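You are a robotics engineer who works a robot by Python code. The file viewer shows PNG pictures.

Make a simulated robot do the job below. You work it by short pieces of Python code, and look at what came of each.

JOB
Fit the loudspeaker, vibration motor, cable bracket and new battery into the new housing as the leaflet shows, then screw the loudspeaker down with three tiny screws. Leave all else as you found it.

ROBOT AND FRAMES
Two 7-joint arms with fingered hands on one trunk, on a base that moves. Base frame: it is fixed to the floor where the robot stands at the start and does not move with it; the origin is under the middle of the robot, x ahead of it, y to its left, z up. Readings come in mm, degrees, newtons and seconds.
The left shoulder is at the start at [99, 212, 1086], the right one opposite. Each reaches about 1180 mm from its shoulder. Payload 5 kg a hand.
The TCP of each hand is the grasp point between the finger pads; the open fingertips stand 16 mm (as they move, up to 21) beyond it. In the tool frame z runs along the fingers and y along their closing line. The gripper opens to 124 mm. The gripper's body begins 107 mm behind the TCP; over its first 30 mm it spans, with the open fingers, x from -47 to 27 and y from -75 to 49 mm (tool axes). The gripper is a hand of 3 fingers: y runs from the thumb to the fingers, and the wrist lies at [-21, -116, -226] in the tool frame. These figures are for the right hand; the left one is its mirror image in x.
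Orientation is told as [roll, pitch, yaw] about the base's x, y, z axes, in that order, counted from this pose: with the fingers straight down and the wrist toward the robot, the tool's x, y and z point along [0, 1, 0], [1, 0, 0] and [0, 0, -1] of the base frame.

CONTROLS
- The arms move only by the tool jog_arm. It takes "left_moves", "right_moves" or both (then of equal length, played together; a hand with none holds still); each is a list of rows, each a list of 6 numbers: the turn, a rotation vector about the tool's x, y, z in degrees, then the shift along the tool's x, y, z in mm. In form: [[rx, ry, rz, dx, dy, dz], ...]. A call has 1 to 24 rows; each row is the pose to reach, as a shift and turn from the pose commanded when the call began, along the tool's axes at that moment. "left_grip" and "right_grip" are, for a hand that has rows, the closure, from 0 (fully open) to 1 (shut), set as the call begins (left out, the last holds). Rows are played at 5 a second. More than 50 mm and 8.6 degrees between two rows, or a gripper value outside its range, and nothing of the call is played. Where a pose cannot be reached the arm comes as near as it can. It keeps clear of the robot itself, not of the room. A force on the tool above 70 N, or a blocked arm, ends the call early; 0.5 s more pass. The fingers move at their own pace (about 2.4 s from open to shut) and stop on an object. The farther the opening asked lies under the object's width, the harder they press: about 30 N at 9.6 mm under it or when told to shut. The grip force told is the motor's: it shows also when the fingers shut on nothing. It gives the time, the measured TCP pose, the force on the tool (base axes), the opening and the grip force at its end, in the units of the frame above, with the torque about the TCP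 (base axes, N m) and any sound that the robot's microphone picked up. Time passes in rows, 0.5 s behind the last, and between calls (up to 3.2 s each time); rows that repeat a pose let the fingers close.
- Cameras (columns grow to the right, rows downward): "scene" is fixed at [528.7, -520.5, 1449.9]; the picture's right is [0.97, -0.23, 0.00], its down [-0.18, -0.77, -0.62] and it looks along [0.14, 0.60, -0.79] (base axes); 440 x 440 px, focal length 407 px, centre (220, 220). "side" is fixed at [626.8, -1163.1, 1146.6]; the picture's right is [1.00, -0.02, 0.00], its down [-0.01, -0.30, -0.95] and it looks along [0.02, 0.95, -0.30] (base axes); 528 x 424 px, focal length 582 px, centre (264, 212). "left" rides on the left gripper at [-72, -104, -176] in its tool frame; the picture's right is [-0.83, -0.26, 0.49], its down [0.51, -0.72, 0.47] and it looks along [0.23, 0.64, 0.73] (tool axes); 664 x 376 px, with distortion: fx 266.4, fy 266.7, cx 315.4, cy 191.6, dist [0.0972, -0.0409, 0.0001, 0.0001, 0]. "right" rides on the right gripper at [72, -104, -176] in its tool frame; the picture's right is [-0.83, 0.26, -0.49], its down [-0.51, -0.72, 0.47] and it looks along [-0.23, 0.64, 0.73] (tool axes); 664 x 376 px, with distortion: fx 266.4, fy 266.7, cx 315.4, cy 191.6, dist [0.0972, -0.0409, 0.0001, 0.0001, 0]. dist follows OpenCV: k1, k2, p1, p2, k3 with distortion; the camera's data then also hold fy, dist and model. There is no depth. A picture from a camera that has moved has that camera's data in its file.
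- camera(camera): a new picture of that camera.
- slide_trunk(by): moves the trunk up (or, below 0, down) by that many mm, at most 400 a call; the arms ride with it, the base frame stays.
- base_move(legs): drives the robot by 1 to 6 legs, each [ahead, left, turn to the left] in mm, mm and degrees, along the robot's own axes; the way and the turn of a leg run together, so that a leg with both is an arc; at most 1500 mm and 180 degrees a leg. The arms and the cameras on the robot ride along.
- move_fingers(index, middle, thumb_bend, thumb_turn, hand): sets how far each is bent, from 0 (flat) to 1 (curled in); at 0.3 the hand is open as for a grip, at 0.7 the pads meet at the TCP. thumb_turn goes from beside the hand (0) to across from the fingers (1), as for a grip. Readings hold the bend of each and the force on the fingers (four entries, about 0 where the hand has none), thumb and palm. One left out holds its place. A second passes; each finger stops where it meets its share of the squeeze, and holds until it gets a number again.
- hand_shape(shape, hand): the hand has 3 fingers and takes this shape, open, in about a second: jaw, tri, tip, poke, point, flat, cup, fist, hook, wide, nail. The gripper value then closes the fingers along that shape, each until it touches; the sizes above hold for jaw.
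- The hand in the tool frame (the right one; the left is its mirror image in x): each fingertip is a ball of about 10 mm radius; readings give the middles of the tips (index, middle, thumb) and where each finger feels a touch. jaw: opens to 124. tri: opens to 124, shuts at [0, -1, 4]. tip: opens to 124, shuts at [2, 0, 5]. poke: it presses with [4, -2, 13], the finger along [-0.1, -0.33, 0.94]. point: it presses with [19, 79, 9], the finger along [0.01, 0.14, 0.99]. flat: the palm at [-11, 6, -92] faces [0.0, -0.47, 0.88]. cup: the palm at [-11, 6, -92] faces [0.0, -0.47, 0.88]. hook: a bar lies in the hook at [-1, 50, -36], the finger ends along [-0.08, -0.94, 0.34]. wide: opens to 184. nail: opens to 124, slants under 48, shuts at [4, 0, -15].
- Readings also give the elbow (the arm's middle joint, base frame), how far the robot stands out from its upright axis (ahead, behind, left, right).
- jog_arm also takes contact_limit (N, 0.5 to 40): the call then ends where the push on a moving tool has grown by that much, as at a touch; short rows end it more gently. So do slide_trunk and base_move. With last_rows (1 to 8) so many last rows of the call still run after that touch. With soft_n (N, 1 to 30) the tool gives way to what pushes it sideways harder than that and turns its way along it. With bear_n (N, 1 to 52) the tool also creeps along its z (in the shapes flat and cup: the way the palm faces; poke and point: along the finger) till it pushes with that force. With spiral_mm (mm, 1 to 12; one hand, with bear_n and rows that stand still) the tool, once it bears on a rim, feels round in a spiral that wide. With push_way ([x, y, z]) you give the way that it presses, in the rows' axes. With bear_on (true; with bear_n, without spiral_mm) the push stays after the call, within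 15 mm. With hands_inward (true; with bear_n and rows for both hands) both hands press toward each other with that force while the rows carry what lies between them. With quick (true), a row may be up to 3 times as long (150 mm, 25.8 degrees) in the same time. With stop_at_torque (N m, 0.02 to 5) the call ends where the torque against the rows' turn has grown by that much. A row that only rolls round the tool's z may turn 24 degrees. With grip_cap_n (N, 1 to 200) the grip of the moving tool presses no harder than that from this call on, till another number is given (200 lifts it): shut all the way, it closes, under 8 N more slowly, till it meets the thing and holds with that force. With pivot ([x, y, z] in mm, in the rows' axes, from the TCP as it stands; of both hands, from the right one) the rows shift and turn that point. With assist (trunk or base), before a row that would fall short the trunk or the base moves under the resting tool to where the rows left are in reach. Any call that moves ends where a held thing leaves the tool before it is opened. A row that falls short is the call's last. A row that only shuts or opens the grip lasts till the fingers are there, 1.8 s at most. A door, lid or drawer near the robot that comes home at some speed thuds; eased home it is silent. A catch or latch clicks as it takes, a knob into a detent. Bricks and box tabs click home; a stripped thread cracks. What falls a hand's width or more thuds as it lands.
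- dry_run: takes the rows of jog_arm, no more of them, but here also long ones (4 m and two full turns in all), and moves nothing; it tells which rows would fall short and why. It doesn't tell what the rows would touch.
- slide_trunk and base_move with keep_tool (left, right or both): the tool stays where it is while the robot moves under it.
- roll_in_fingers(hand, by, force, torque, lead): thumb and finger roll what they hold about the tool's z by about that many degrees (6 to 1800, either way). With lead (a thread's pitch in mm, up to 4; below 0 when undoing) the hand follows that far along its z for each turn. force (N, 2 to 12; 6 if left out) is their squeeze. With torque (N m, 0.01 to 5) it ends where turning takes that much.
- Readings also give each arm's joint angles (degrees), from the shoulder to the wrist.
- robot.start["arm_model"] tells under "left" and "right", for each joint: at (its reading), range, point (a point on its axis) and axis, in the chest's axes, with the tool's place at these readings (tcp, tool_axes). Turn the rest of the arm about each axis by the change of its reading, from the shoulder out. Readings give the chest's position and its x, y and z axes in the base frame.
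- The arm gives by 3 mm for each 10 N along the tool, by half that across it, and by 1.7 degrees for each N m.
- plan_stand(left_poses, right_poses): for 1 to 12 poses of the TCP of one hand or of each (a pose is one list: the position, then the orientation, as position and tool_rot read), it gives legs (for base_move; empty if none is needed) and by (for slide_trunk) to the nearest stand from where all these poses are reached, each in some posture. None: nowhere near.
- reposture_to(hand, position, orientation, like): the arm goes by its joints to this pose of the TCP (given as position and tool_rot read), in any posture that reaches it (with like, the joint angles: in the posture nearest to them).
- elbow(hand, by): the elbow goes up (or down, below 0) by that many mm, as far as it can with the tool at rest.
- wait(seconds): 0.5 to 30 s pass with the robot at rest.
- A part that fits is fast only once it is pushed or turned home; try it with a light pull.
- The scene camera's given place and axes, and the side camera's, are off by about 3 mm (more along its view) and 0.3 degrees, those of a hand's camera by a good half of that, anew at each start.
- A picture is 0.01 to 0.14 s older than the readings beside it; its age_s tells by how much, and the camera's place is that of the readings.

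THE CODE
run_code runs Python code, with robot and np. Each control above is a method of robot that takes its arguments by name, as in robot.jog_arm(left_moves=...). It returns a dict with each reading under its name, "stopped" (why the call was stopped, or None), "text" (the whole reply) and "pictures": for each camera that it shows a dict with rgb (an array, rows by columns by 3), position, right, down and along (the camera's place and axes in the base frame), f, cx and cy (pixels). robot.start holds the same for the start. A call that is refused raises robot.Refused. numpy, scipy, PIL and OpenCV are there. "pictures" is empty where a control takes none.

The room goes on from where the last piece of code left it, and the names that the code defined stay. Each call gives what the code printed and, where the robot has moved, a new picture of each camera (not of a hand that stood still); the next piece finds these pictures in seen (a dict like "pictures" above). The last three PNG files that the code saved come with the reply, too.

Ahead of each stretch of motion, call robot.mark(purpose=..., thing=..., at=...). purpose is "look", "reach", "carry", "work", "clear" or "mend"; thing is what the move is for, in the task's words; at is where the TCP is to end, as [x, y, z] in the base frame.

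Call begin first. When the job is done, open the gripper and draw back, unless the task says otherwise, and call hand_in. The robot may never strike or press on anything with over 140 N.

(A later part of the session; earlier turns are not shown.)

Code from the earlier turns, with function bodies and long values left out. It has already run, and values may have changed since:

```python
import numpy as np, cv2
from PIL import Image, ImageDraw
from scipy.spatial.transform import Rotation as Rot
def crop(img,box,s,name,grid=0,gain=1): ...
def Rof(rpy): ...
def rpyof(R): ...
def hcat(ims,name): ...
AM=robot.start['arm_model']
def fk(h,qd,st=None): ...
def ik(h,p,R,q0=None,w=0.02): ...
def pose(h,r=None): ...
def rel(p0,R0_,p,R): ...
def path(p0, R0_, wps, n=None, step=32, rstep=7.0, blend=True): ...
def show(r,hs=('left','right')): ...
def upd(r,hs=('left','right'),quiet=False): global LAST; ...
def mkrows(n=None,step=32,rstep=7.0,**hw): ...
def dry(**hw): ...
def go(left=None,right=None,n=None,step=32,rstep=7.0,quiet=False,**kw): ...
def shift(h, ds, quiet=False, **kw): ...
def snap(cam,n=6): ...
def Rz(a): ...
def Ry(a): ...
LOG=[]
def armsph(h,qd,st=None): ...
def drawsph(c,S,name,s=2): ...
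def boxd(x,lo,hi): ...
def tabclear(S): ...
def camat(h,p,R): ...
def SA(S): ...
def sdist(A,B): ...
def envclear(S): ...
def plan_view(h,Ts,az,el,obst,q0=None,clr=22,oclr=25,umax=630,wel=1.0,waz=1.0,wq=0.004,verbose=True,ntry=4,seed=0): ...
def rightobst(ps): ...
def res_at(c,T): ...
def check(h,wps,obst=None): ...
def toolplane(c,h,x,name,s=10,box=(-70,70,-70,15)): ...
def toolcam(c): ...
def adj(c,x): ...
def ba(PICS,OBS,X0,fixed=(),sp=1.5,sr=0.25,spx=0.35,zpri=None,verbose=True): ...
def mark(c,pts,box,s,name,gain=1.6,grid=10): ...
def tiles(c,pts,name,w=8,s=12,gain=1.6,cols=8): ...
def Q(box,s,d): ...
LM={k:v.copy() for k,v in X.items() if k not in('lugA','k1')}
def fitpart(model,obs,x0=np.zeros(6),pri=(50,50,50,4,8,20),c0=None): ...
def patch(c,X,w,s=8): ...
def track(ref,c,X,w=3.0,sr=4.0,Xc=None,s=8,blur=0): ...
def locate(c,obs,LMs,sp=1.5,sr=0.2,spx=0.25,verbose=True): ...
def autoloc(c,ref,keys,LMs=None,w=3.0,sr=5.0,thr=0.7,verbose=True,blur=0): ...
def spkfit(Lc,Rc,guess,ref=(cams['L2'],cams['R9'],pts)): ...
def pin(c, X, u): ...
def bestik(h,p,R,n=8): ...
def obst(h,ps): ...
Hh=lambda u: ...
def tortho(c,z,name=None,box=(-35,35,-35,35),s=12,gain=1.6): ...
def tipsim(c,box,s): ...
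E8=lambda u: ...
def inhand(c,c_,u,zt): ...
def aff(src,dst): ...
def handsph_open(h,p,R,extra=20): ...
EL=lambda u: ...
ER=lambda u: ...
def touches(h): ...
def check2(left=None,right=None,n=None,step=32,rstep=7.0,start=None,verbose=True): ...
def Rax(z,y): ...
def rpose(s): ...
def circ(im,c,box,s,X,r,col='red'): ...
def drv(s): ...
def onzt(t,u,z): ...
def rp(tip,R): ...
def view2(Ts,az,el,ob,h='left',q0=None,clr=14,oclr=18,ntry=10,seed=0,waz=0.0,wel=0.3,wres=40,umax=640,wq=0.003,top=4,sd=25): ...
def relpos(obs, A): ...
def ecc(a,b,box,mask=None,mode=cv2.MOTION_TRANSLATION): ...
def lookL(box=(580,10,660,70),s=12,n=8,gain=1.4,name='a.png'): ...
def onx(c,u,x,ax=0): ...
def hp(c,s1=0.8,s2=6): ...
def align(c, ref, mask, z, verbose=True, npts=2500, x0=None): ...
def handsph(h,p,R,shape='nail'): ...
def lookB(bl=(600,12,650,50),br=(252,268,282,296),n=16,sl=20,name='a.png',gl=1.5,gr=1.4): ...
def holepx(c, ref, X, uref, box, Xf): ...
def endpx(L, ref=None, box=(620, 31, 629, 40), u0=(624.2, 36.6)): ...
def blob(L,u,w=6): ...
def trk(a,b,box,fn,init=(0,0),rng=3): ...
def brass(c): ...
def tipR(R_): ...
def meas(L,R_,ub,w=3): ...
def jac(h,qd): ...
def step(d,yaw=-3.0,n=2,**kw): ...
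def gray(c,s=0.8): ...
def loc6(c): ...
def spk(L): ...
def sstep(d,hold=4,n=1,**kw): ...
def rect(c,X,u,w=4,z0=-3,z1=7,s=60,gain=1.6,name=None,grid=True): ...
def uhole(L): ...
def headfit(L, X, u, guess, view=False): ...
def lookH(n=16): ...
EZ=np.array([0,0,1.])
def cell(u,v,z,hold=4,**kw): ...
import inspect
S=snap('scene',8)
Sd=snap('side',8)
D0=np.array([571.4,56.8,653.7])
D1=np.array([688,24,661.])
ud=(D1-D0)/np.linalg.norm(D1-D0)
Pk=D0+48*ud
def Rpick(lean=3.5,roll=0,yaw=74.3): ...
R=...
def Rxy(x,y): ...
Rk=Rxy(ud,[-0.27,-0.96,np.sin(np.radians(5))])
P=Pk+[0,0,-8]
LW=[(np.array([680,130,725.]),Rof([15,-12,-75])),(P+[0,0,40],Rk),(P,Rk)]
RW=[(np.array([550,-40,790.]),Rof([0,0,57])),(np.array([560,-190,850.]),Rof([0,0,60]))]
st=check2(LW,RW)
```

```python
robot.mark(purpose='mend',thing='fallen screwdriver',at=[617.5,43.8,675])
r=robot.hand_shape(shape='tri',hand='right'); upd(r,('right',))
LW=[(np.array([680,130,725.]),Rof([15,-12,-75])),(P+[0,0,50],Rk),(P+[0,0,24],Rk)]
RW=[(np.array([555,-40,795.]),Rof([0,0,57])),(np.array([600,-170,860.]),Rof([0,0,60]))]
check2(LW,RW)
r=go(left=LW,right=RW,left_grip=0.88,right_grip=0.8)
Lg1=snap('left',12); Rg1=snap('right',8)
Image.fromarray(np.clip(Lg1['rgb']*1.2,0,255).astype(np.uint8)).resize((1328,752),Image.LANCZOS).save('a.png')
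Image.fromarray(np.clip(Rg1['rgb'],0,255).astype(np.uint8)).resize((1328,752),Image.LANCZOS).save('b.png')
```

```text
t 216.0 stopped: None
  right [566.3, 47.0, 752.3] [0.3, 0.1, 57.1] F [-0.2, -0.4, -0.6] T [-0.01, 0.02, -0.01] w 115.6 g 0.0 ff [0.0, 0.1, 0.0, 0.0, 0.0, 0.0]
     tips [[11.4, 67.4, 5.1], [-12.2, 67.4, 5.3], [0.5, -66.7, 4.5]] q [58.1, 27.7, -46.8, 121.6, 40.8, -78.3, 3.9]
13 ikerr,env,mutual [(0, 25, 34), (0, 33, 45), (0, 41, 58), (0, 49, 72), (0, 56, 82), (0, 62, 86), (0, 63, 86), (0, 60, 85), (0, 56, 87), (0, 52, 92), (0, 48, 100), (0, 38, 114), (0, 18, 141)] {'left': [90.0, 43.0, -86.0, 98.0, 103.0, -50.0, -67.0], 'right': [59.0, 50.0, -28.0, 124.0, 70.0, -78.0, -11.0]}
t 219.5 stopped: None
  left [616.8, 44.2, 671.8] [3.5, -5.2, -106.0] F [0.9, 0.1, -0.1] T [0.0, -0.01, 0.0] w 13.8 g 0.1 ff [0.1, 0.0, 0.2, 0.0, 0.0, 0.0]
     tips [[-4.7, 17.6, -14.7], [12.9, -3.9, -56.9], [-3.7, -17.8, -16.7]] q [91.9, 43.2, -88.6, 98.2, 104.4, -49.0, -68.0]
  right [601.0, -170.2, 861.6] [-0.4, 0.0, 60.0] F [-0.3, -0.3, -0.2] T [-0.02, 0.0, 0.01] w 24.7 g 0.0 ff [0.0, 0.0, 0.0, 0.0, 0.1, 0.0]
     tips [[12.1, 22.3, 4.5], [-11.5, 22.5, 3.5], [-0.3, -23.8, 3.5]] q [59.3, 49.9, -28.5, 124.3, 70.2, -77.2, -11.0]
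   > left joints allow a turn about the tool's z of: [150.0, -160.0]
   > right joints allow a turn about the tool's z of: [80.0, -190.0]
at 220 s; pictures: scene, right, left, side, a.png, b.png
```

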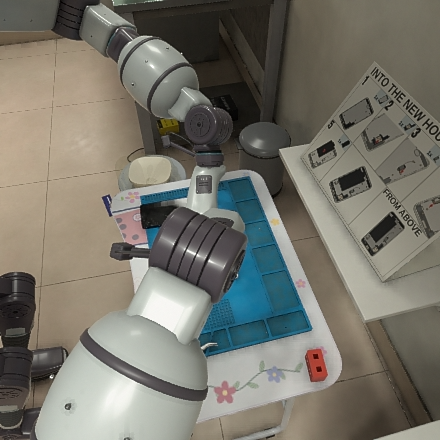

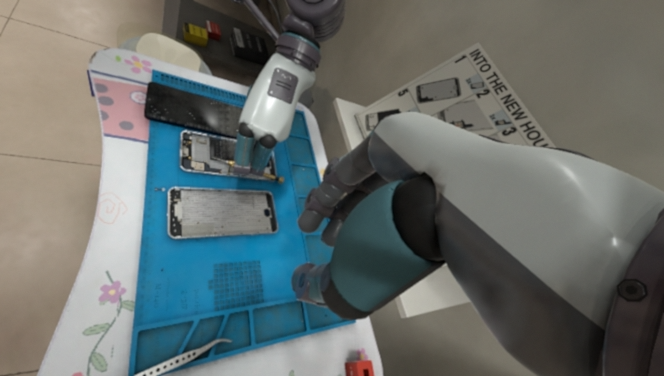

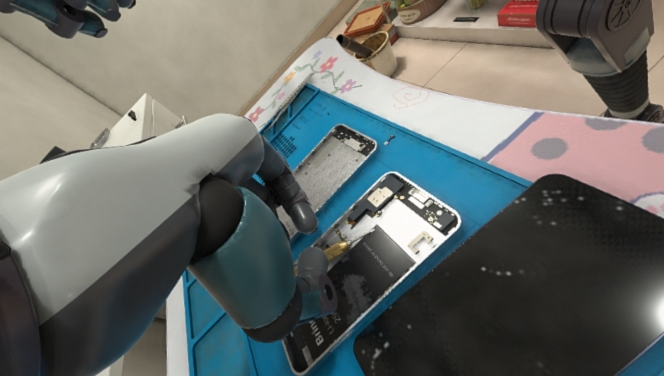

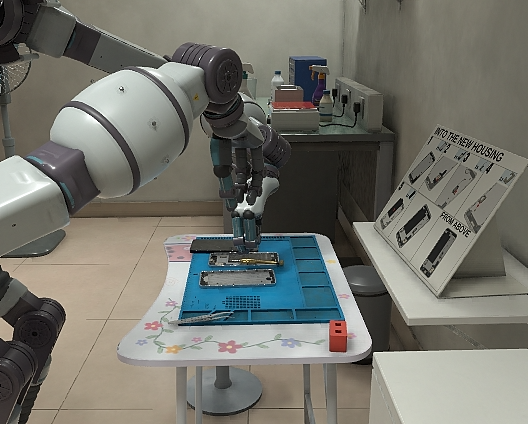

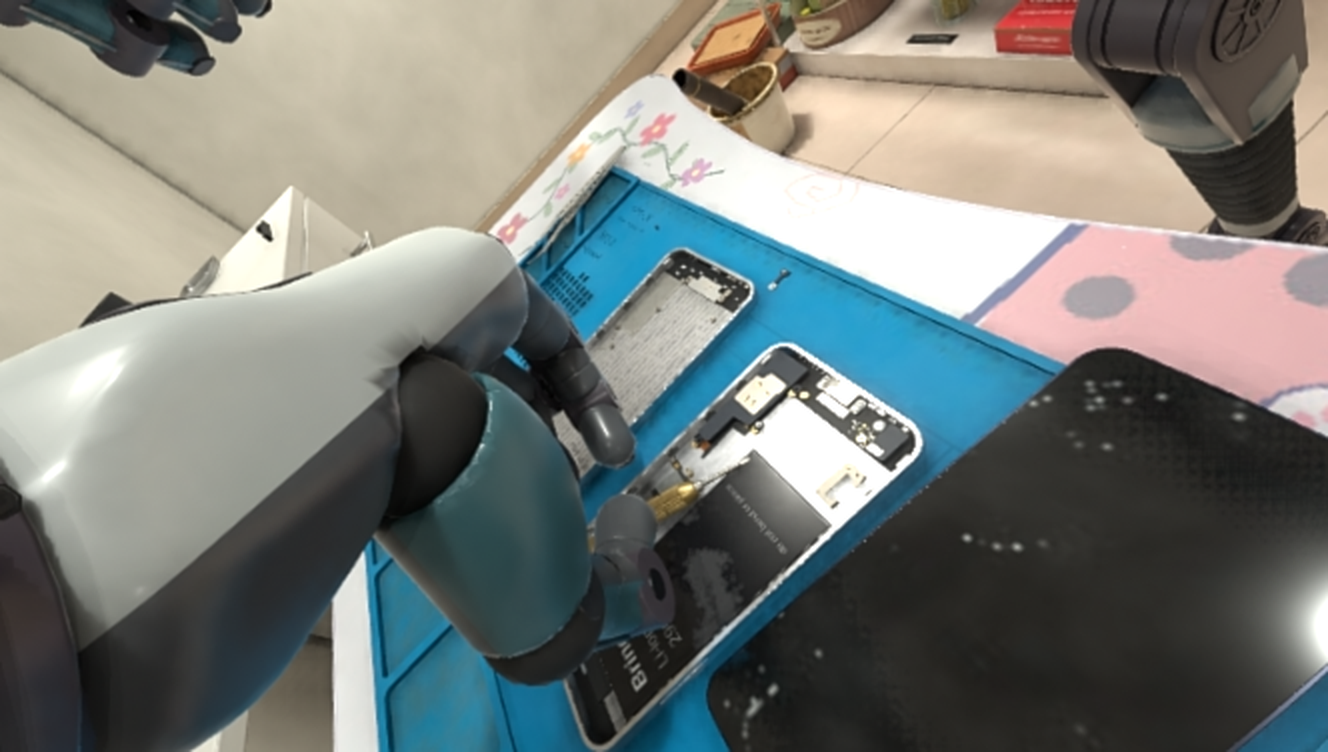

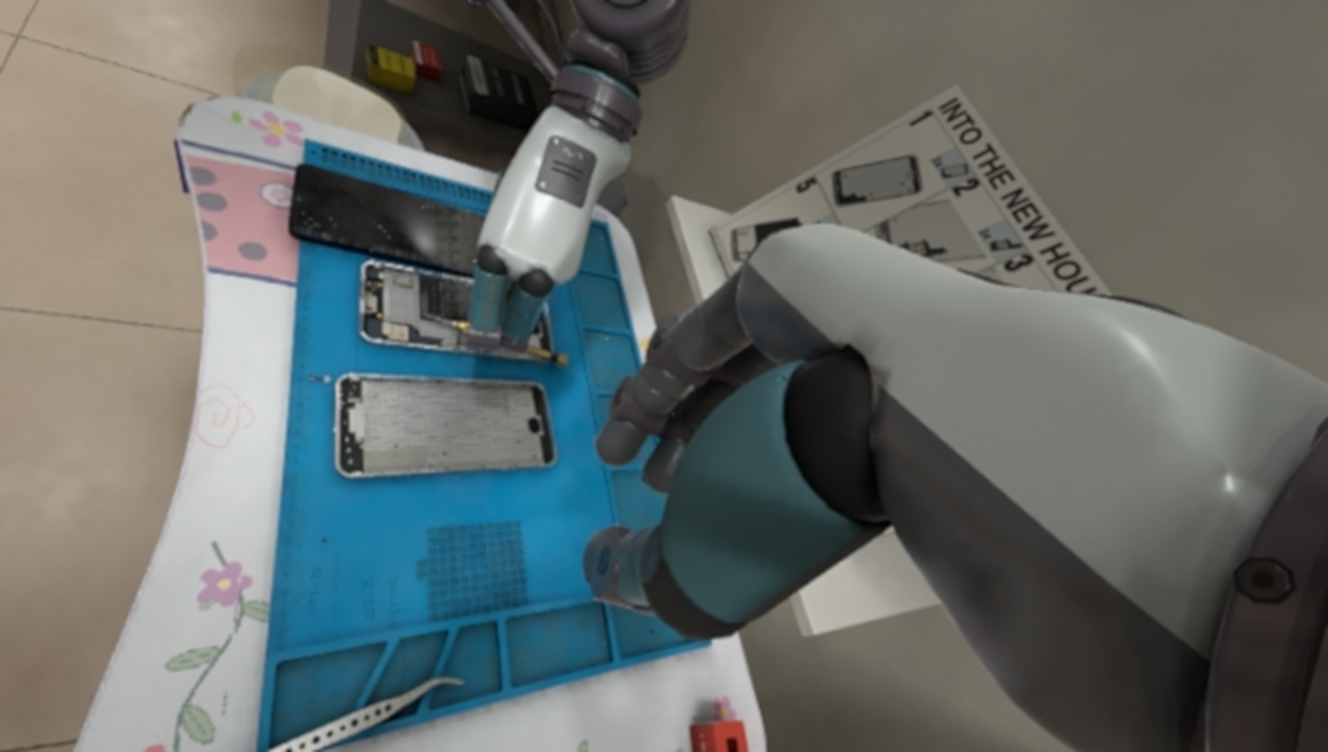

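```python
pts={k:LM[k] for k in ('bB','bC','bD','bE','bF','bG','s1','s2')}; pts.update(tip=D0,col=D0+25*ud,pk=Pk)
mark(Lg1,pts,(300,165,470,275),8,'a.png',gain=1.2)
hcat([crop(Lg1['rgb'],(310,200,400,270),14,None,5,1.2)],'b.png')
print(pose('left'),toolcam(Lg1))
```

```text
Traceback (most recent call last):
  File "code193", line 4, in <module>
    print(pose('left'),toolcam(Lg1))
                       ~~~~~~~^^^^^
  File "code18", line 3, in toolcam
    h=c['cam']; t=camat(h,np.zeros(3),np.eye(3)); t['rgb']=c['rgb']; return t
                  ~~~~~^^^^^^^^^^^^^^^^^^^^^^^^^
  File "code11", line 5, in camat
    c={k:v for k,v in P[h].items() if k!='rgb'}; c['position']=p+R@CM[h][0]; M=CM[h][1]@R.T; c['right'],c['down'],c['along']=M; return c
                      ~^^^
IndexError: only integers, slices (`:`), ellipsis (`...`), numpy.newaxis (`None`) and integer or boolean arrays are valid indices
at 220 s; pictures: a.png, b.png
```

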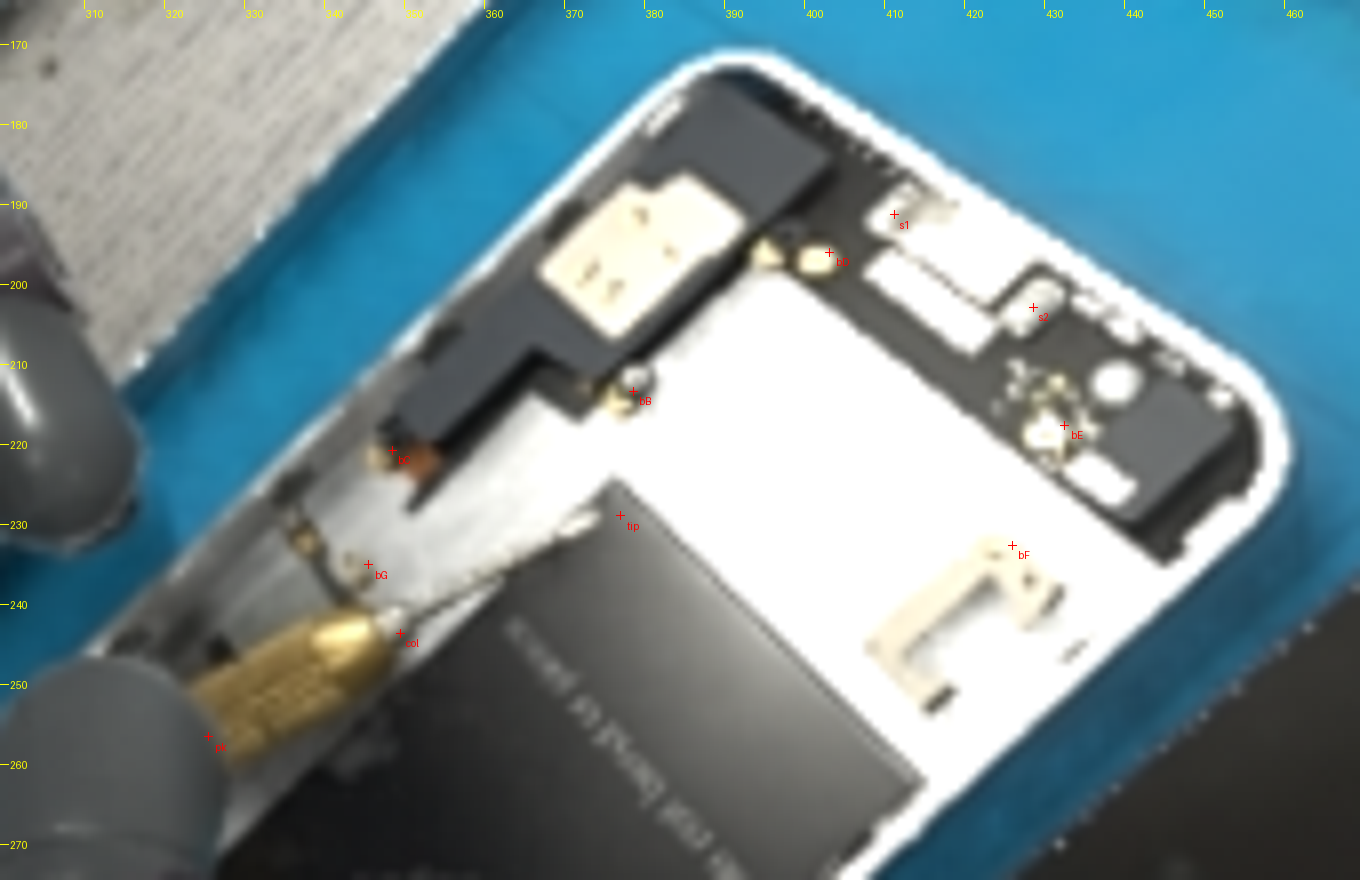

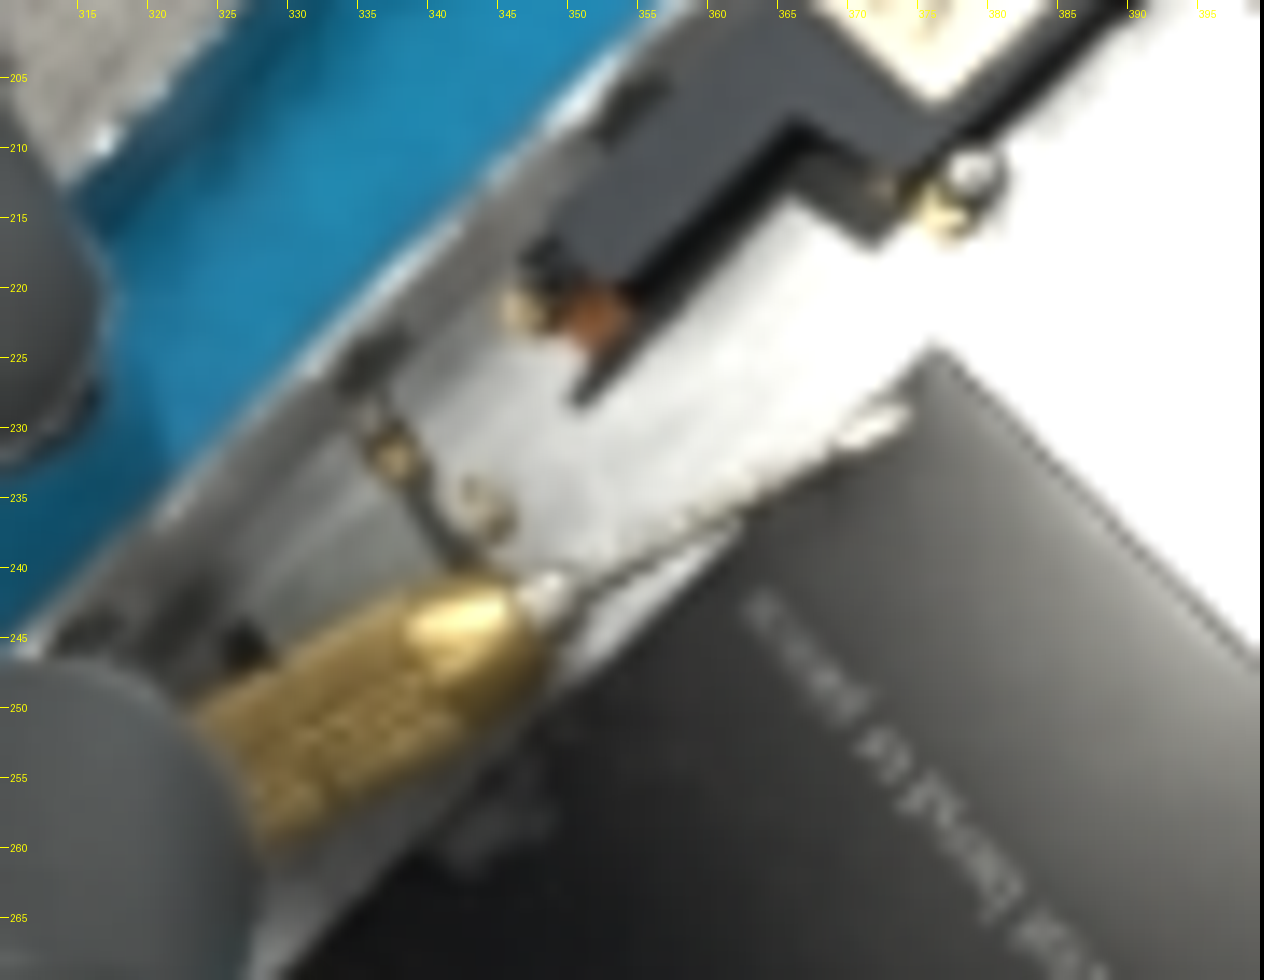

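```python
P={'left':Lg1,'right':Rg1,'scene':S,'side':Sd}
Pg=Pk+np.array([1.0,-1.3,0])           # driver axis in the left arm's reading frame
tgt=Pg-Rk@np.array([-2,0,-8.0]); print(tgt)
for nm,t in (('index',[-4.7,17.6,-14.7]),('thumb',[-3.7,-17.8,-16.7])): print(nm,tgt+Rk@np.array(t))
robot.mark(purpose='mend',thing='fallen screwdriver',at=[float(x) for x in tgt])
r=go(left=[(tgt+[0,0,6],Rk),(tgt,Rk),(tgt,Rk)],n=6,contact_limit=2.5)
Lg2=snap('left',12)
hcat([crop(Lg2['rgb'],(280,190,380,290),9,None,10,1.3)],'a.png')
```

```text
[620.72  41.19 648.75]
index [610.86  27.07 664.61]
thumb [621.48  60.9  663.59]
t 221.6 stopped: stopped in row 6 (left hand): the force on the tool changed by as much as was asked; the commanded pose now lies on the row's line, as far along as the tool got
  left [621.5, 41.9, 649.9] [3.5, -4.7, -105.9] F [0.9, 0.3, 0.4] T [0.0, 0.01, 0.0] w 14.0 g 0.0 ff [0.3, 0.0, 0.0, 0.1, 0.0, 0.0]
     tips [[-4.7, 17.6, -14.7], [12.9, -3.9, -56.9], [-3.7, -17.8, -16.7]] q [90.5, 41.8, -88.5, 95.9, 103.7, -48.7, -69.2]
   > left_touch: [[-9.0, 20.7, -4.8], -, -]
   > left joints allow a turn about the tool's z of: [140.0, -160.0]
   > stopped in row 6 (left hand): the force on the tool changed by as much as was asked; the commanded pose now lies on the row's line, as far along as the tool got
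STOPPED stopped in row 6 (left hand): the force on the tool changed by as much as was asked; the commanded pose now lies on the row's line, as far along as the tool got
at 222 s; pictures: scene, left, side, a.png
```

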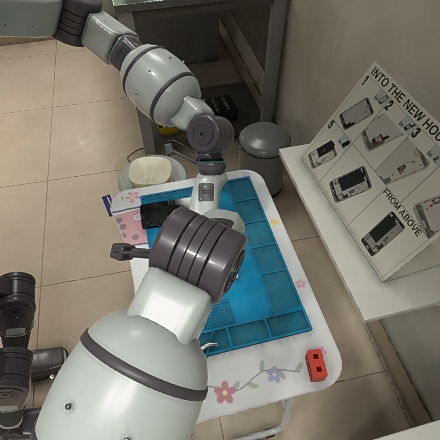

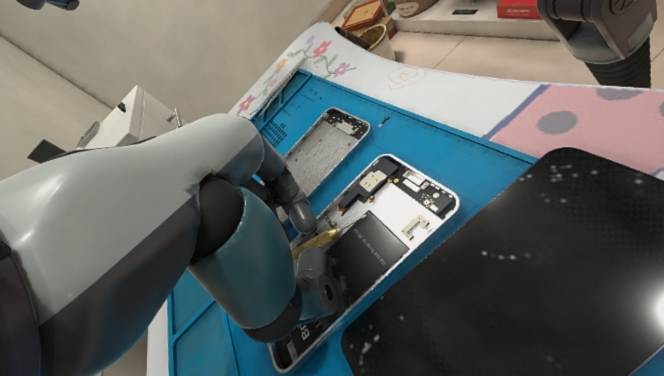

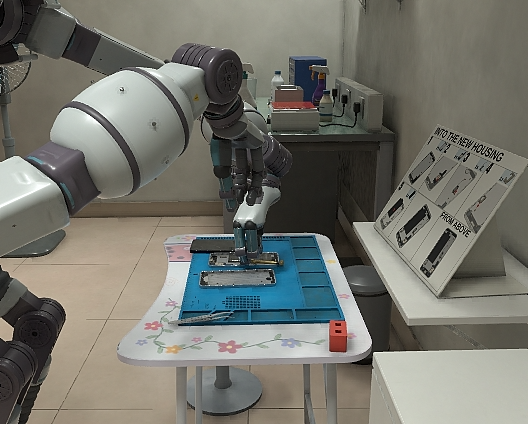

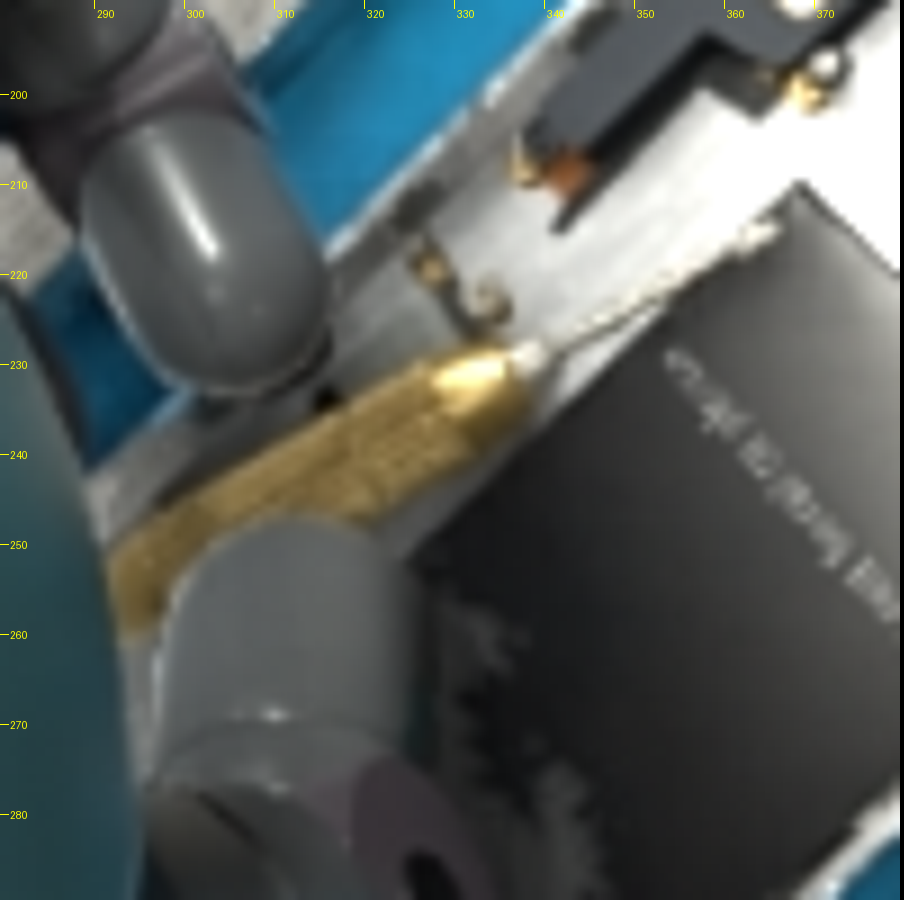

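```python
r=shift('left',[[0,0,0],[0,0,-0.6],[0,0,-1.3]],left_grip=0.925)
r=shift('left',[[0,0,0]]*4,left_grip=1.0,grip_cap_n=8)
Lg3=snap('left',8)
hcat([crop(Lg3['rgb'],(280,190,380,290),9,None,10,1.3)],'a.png')
```

```text
t 223.2 stopped: None
  left [620.4, 41.6, 649.9] [3.5, -4.7, -105.8] F [0.0, 0.8, 0.8] T [0.02, 0.03, -0.05] w 8.9 g 0.0 ff [0.0, 0.0, 0.1, 0.0, 1.2, 0.0]
     tips [[-5.1, 15.3, -13.6], [12.5, -5.2, -57.4], [-3.1, -16.1, -16.1]] q [90.4, 41.8, -88.5, 95.9, 103.6, -48.6, -69.2]
   > left_touch: [-, -, [-4.0, -15.7, -6.7]]
   > left joints allow a turn about the tool's z of: [140.0, -160.0]
t 225.2 stopped: None
  left [620.4, 41.6, 649.5] [3.5, -4.7, -105.8] F [-0.4, -0.6, 0.3] T [0.01, 0.03, 0.02] w 3.1 g 8.1 ff [6.8, 0.0, 0.0, 0.1, 7.0, 0.0]
     tips [[-6.3, 11.3, -14.4], [13.5, -4.4, -69.6], [-3.8, -13.0, -16.9]] q [90.4, 41.8, -88.5, 95.9, 103.6, -48.6, -69.2]
   > left_mean force: [-0.02, -0.26, 0.84]
   > left_touch: [[-1.3, 3.8, -6.9], -, [0.5, -5.5, -6.9]]
   > right_mean force: [-0.13, 0.19, 0.18]
   > left joints allow a turn about the tool's z of: [140.0, -160.0]
at 226 s; pictures: scene, left, side, a.png
```

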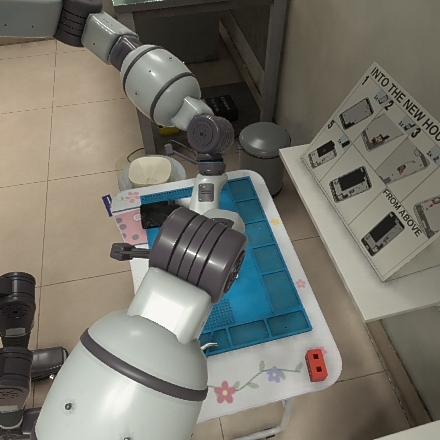

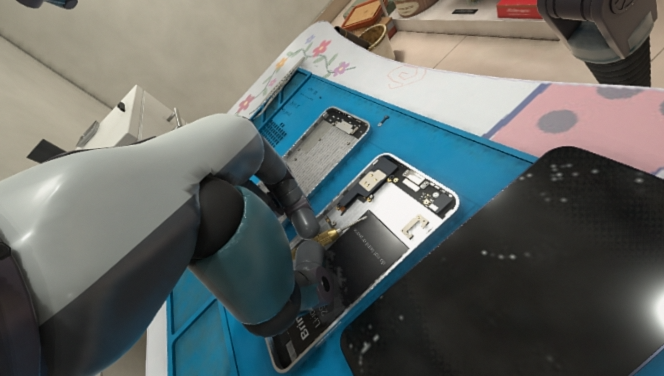

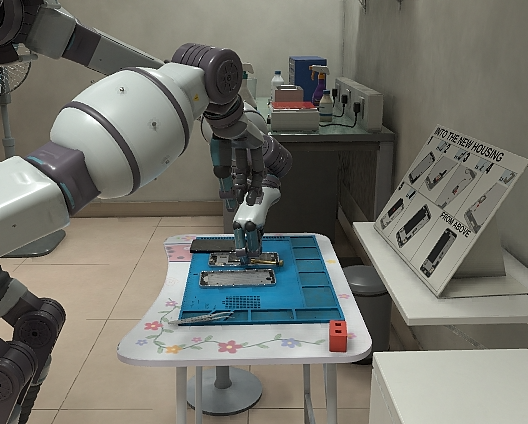

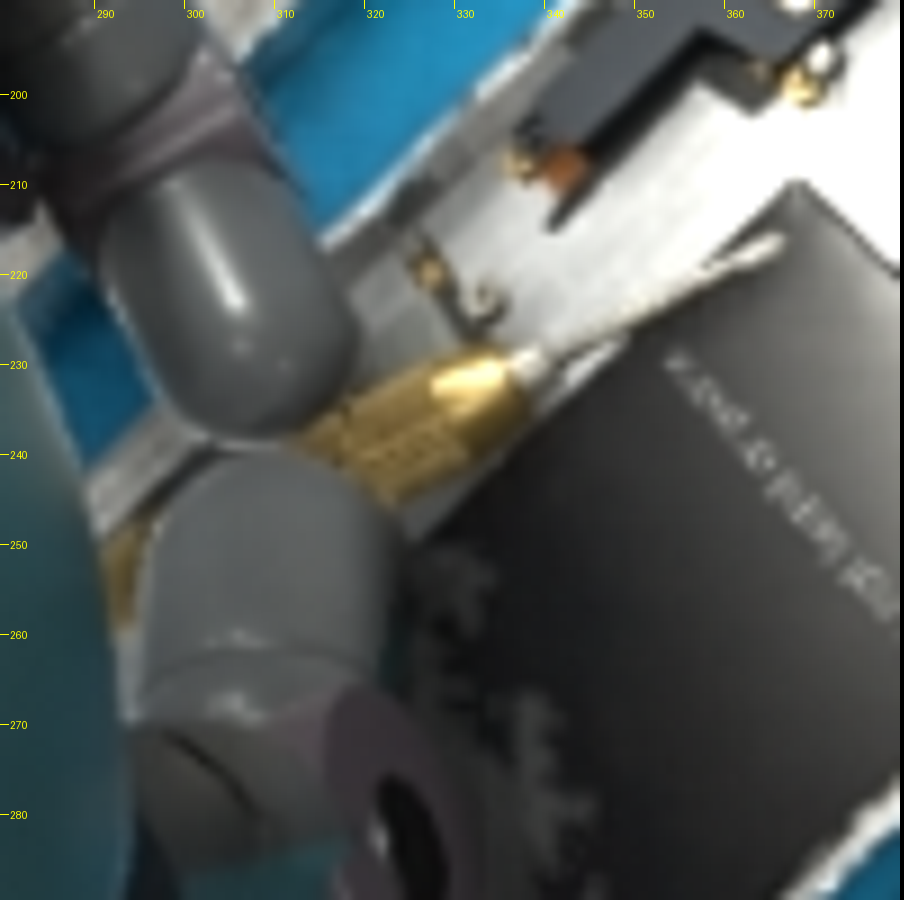

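```python
r=shift('left',[[0,0,-1.0]]*3,grip_cap_n=10)
r=shift('left',[[0,0,4],[0,0,12]])
Lg4=snap('left',6)
hcat([crop(Lg4['rgb'],(280,190,380,290),9,None,10,1.3)],'a.png')
```

```text
t 226.3 stopped: None
  left [620.4, 41.6, 649.4] [3.5, -4.7, -105.8] F [-0.7, 0.0, 2.8] T [0.02, 0.01, -0.03] w 2.6 g 9.8 ff [9.5, 0.1, 0.0, 0.0, 9.3, 0.0]
     tips [[-6.3, 11.3, -14.4], [12.9, -3.3, -70.5], [-2.4, -11.6, -17.6]] q [90.4, 41.8, -88.5, 95.8, 103.6, -48.6, -69.2]
   > left_mean force: [0.47, 0.2, 2.12]
   > left_touch: [[-0.9, 4.1, -7.3], -, [0.7, -5.9, -7.2]]
   > right_mean force: [0.67, -0.46, 0.24]
   > left joints allow a turn about the tool's z of: [140.0, -160.0]
t 227.3 stopped: None
  left [619.9, 41.2, 659.7] [3.5, -4.7, -105.9] F [-0.3, 0.5, -0.1] T [0.0, 0.05, 0.03] w 2.4 g 9.4 ff [7.8, 0.0, 0.0, 0.0, 7.9, 0.0]
     tips [[-6.3, 11.3, -14.4], [12.9, -3.3, -70.5], [-2.4, -11.6, -17.6]] q [90.9, 42.2, -88.1, 96.8, 103.5, -49.1, -68.3]
   > left_touch: [[0.4, 4.2, -7.3], -, [0.9, -4.2, -6.5]]
   > left joints allow a turn about the tool's z of: [150.0, -160.0]
at 227 s; pictures: scene, left, side, a.png
```

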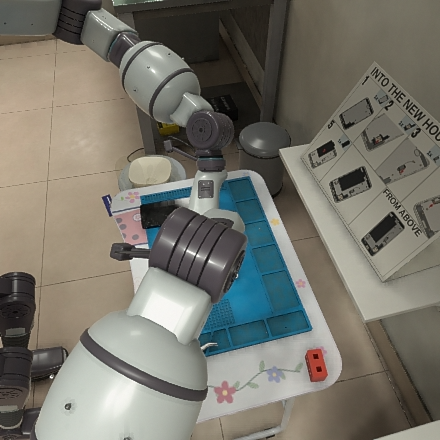

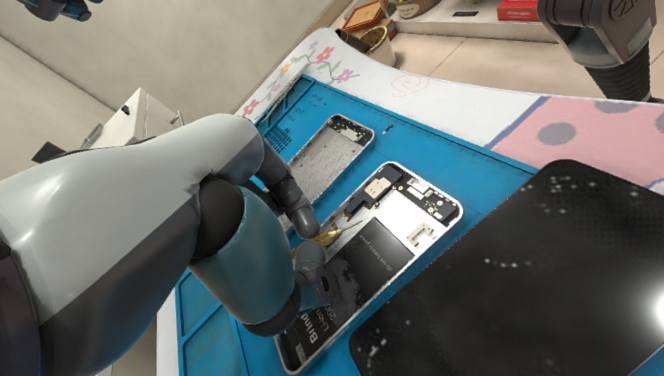

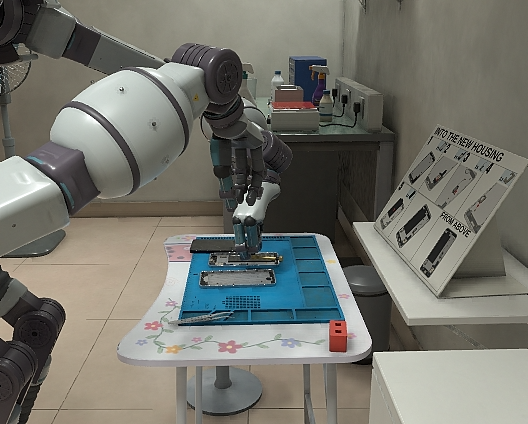

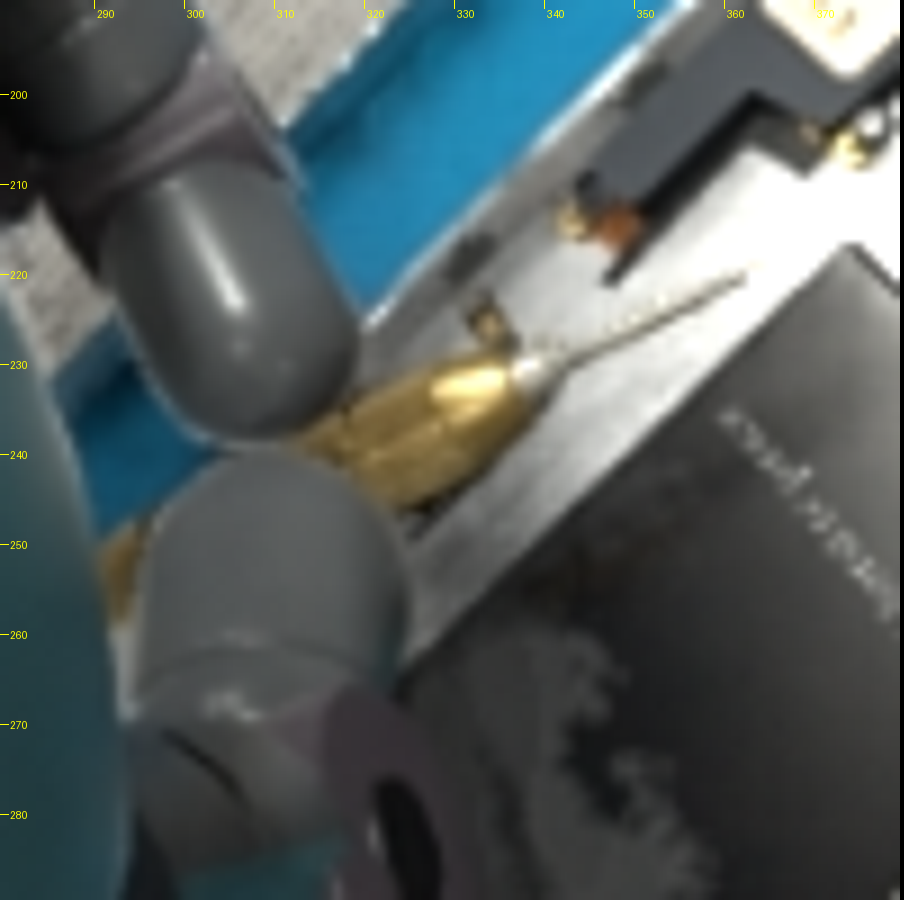

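```python
Rg4=snap('right',6); Sd4=snap('side',6)
pl,Rl=pose('left')
Xa=pl+Rl@np.array([-49,0,-7.]); Xb=pl+Rl@np.array([72,0,-7.])
mark(Rg4,{'tip':Xa,'cap':Xb,'p':pl+Rl@np.array([0,0,-7.]),'bB':LM['bB']},(190,140,300,200),10,'a.png',gain=1.2)
mark(Sd4,{'tip':Xa,'cap':Xb,'p':pl+Rl@np.array([0,0,-7.])},(215,235,295,275),12,'b.png',gain=1.2)
mark(Lg4,{'tip':Xa,'c':pl+Rl@np.array([-24,0,-7.]),'p':pl+Rl@np.array([0,0,-7.])},(280,190,380,290),9,'c.png',gain=1.0)
for ang in (65,75,85):
    a=np.radians(ang); hd=np.array([np.cos(np.radians(-12)),np.sin(np.radians(-12)),0])
    xL=hd*np.cos(a)+EZ*np.sin(a); Rh=Rxy(xL,np.cross(hd,EZ)); Ph=np.array([610,-25,745.])
    RR=Rax(-xL,[np.cos(np.radians(60)),np.sin(np.radians(60)),0]); PR=Ph+Rh@np.array([49,0,-7.])
    print(ang,rpyof(Rh).round(),rpyof(RR).round())
    check2([(pl+[0,-5,30],Rl),(Ph,Rh)],[(PR+xL*60+[0,-50,10],RR),(PR+xL*50,RR)])
```

```text
65 [  65.    0. -102.] [24.  7. 63.]
11 ikerr,env,mutual [(0, 26, 123), (0, 38, 106), (0, 44, 96), (0, 49, 89), (0, 55, 86), (0, 60, 89), (0, 65, 92), (0, 69, 93), (0, 73, 87), (0, 77, 80), (0, 76, 74)] {'left': [56.0, 45.0, -64.0, 124.0, 7.0, -27.0, -37.0], 'right': [72.0, 30.0, -39.0, 101.0, 79.0, -89.0, -4.0]}
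75 [  75.    0. -102.] [14.  4. 61.]
13 ikerr,env,mutual [(0, 26, 125), (0, 37, 109), (0, 42, 99), (0, 46, 91), (0, 51, 86), (0, 55, 84), (0, 59, 87), (0, 62, 89), (0, 66, 89), (0, 69, 88), (0, 70, 83), (0, 56, 78), (0, 43, 74)] {'left': [46.0, 42.0, -56.0, 122.0, -3.0, -18.0, -42.0], 'right': [70.0, 32.0, -39.0, 110.0, 71.0, -86.0, -2.0]}
85 [  85.    0. -102.] [ 5.  2. 60.]
15 ikerr,env,mutual [(0, 25, 126), (0, 36, 111), (0, 41, 102), (0, 44, 94), (0, 48, 88), (0, 51, 84), (0, 54, 83), (0, 58, 84), (0, 61, 86), (0, 63, 87), (0, 66, 88), (0, 51, 85), (0, 37, 80), (0, 24, 77), (0, 11, 74)] {'left': [36.0, 37.0, -48.0, 119.0, -9.0, -8.0, -49.0], 'right': [67.0, 34.0, -40.0, 119.0, 61.0, -83.0, -1.0]}
at 227 s; pictures: a.png, b.png, c.png
```

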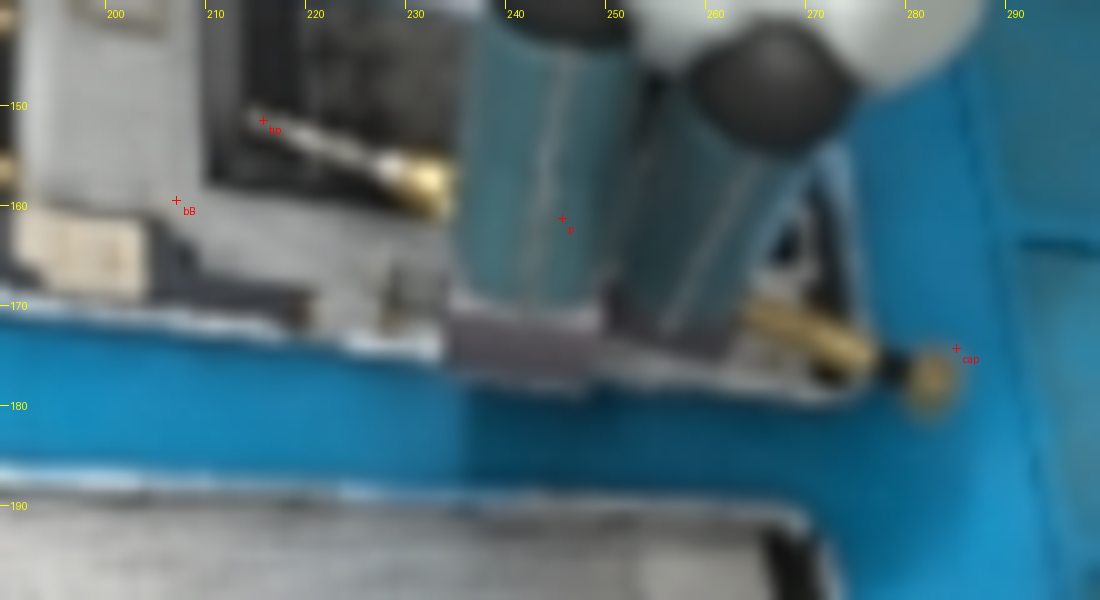

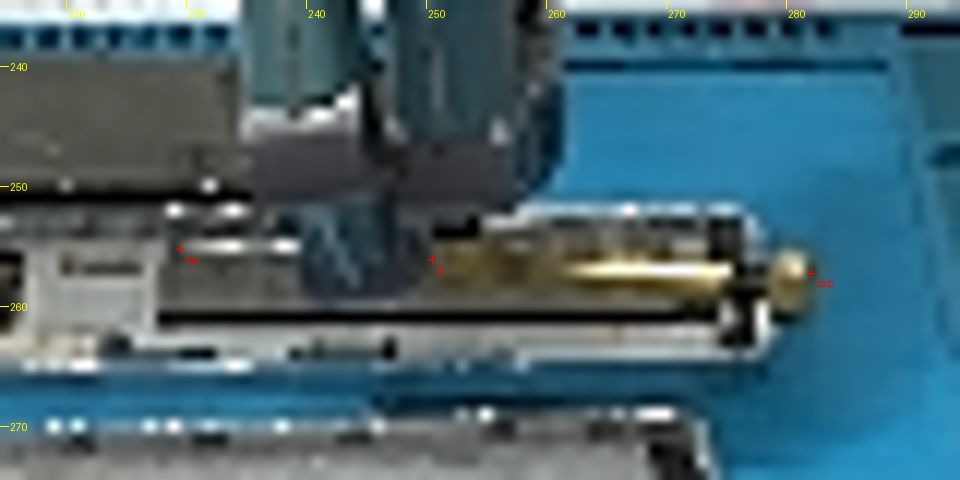

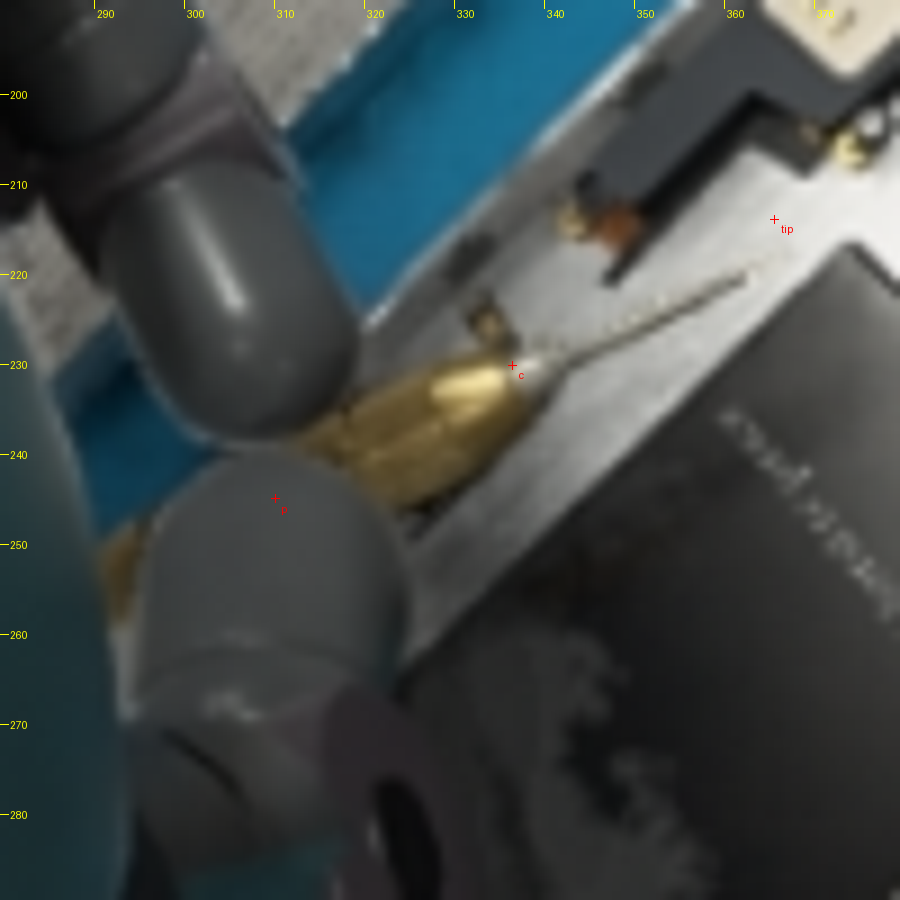

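```python
a=np.radians(70); hd=np.array([np.cos(np.radians(-12)),np.sin(np.radians(-12)),0])
xL=hd*np.cos(a)+EZ*np.sin(a); Rh=Rxy(xL,np.cross(hd,EZ)); Ph=np.array([605,-25,738.])
ax=Rh@np.array([1,0.05,0]); ax/=np.linalg.norm(ax)
RR=Rax(-ax,[np.cos(np.radians(60)),np.sin(np.radians(60)),0]); Pc=Ph+Rh@np.array([0,0,-7.]); PR=Pc+ax*48-RR@np.array([0.3,2.4,0])
robot.mark(purpose='mend',thing='screwdriver, from the left hand to the right',at=[float(x) for x in PR])
LW=[(pl+[0,-5,25],Rl),(Ph,Rh)]; RW=[(PR+ax*65+[0,-60,0],RR),(PR+ax*52,RR)]
check2(LW,RW)
r=go(left=LW,right=RW)
Lg5=snap('left',6); Rg5=snap('right',6); Sd5=snap('side',6)
Image.fromarray(np.clip(Lg5['rgb']*1.2,0,255).astype(np.uint8)).resize((1328,752),Image.LANCZOS).save('a.png')
Image.fromarray(np.clip(Rg5['rgb'],0,255).astype(np.uint8)).resize((1328,752),Image.LANCZOS).save('b.png')
```

```text
12 ikerr,env,mutual [(0, 25, 125), (0, 34, 110), (0, 39, 101), (0, 43, 94), (0, 47, 90), (0, 51, 90), (0, 56, 92), (0, 59, 91), (0, 63, 88), (0, 66, 83), (0, 66, 78), (0, 53, 74)] {'left': [50.0, 43.0, -60.0, 123.0, 1.0, -22.0, -40.0], 'right': [68.0, 33.0, -37.0, 107.0, 76.0, -84.0, -4.0]}
t 230.1 stopped: None
  left [605.1, -25.7, 737.5] [69.9, -0.1, -102.3] F [-0.6, -0.4, 0.0] T [0.0, 0.04, -0.02] w 2.1 g 9.8 ff [7.5, 0.0, 0.0, 0.1, 7.6, 0.1]
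     tips [[-6.3, 11.3, -14.4], [12.9, -3.3, -70.5], [-2.4, -11.6, -17.6]] q [52.2, 44.7, -62.9, 122.6, -2.5, -21.9, -34.3]
  right [629.8, -38.0, 834.6] [20.1, 3.0, 61.0] F [-0.3, 0.9, 0.5] T [-0.03, 0.0, 0.01] w 24.6 g 0.0 ff [0.0, 0.1, 0.0, 0.0, 0.0, 0.0]
     tips [[12.1, 22.3, 4.5], [-11.5, 22.5, 3.5], [-0.3, -23.8, 3.5]] q [68.5, 32.7, -37.6, 107.6, 75.9, -84.2, -3.7]
   > left_touch: [[0.3, 3.7, -6.4], -, [1.1, -4.3, -6.5]]
   > left joints allow a turn about the tool's z of: [180.0, -80.0]
   > right joints allow a turn about the tool's z of: [190.0, -170.0]
at 230 s; pictures: scene, right, left, side, a.png, b.png
```

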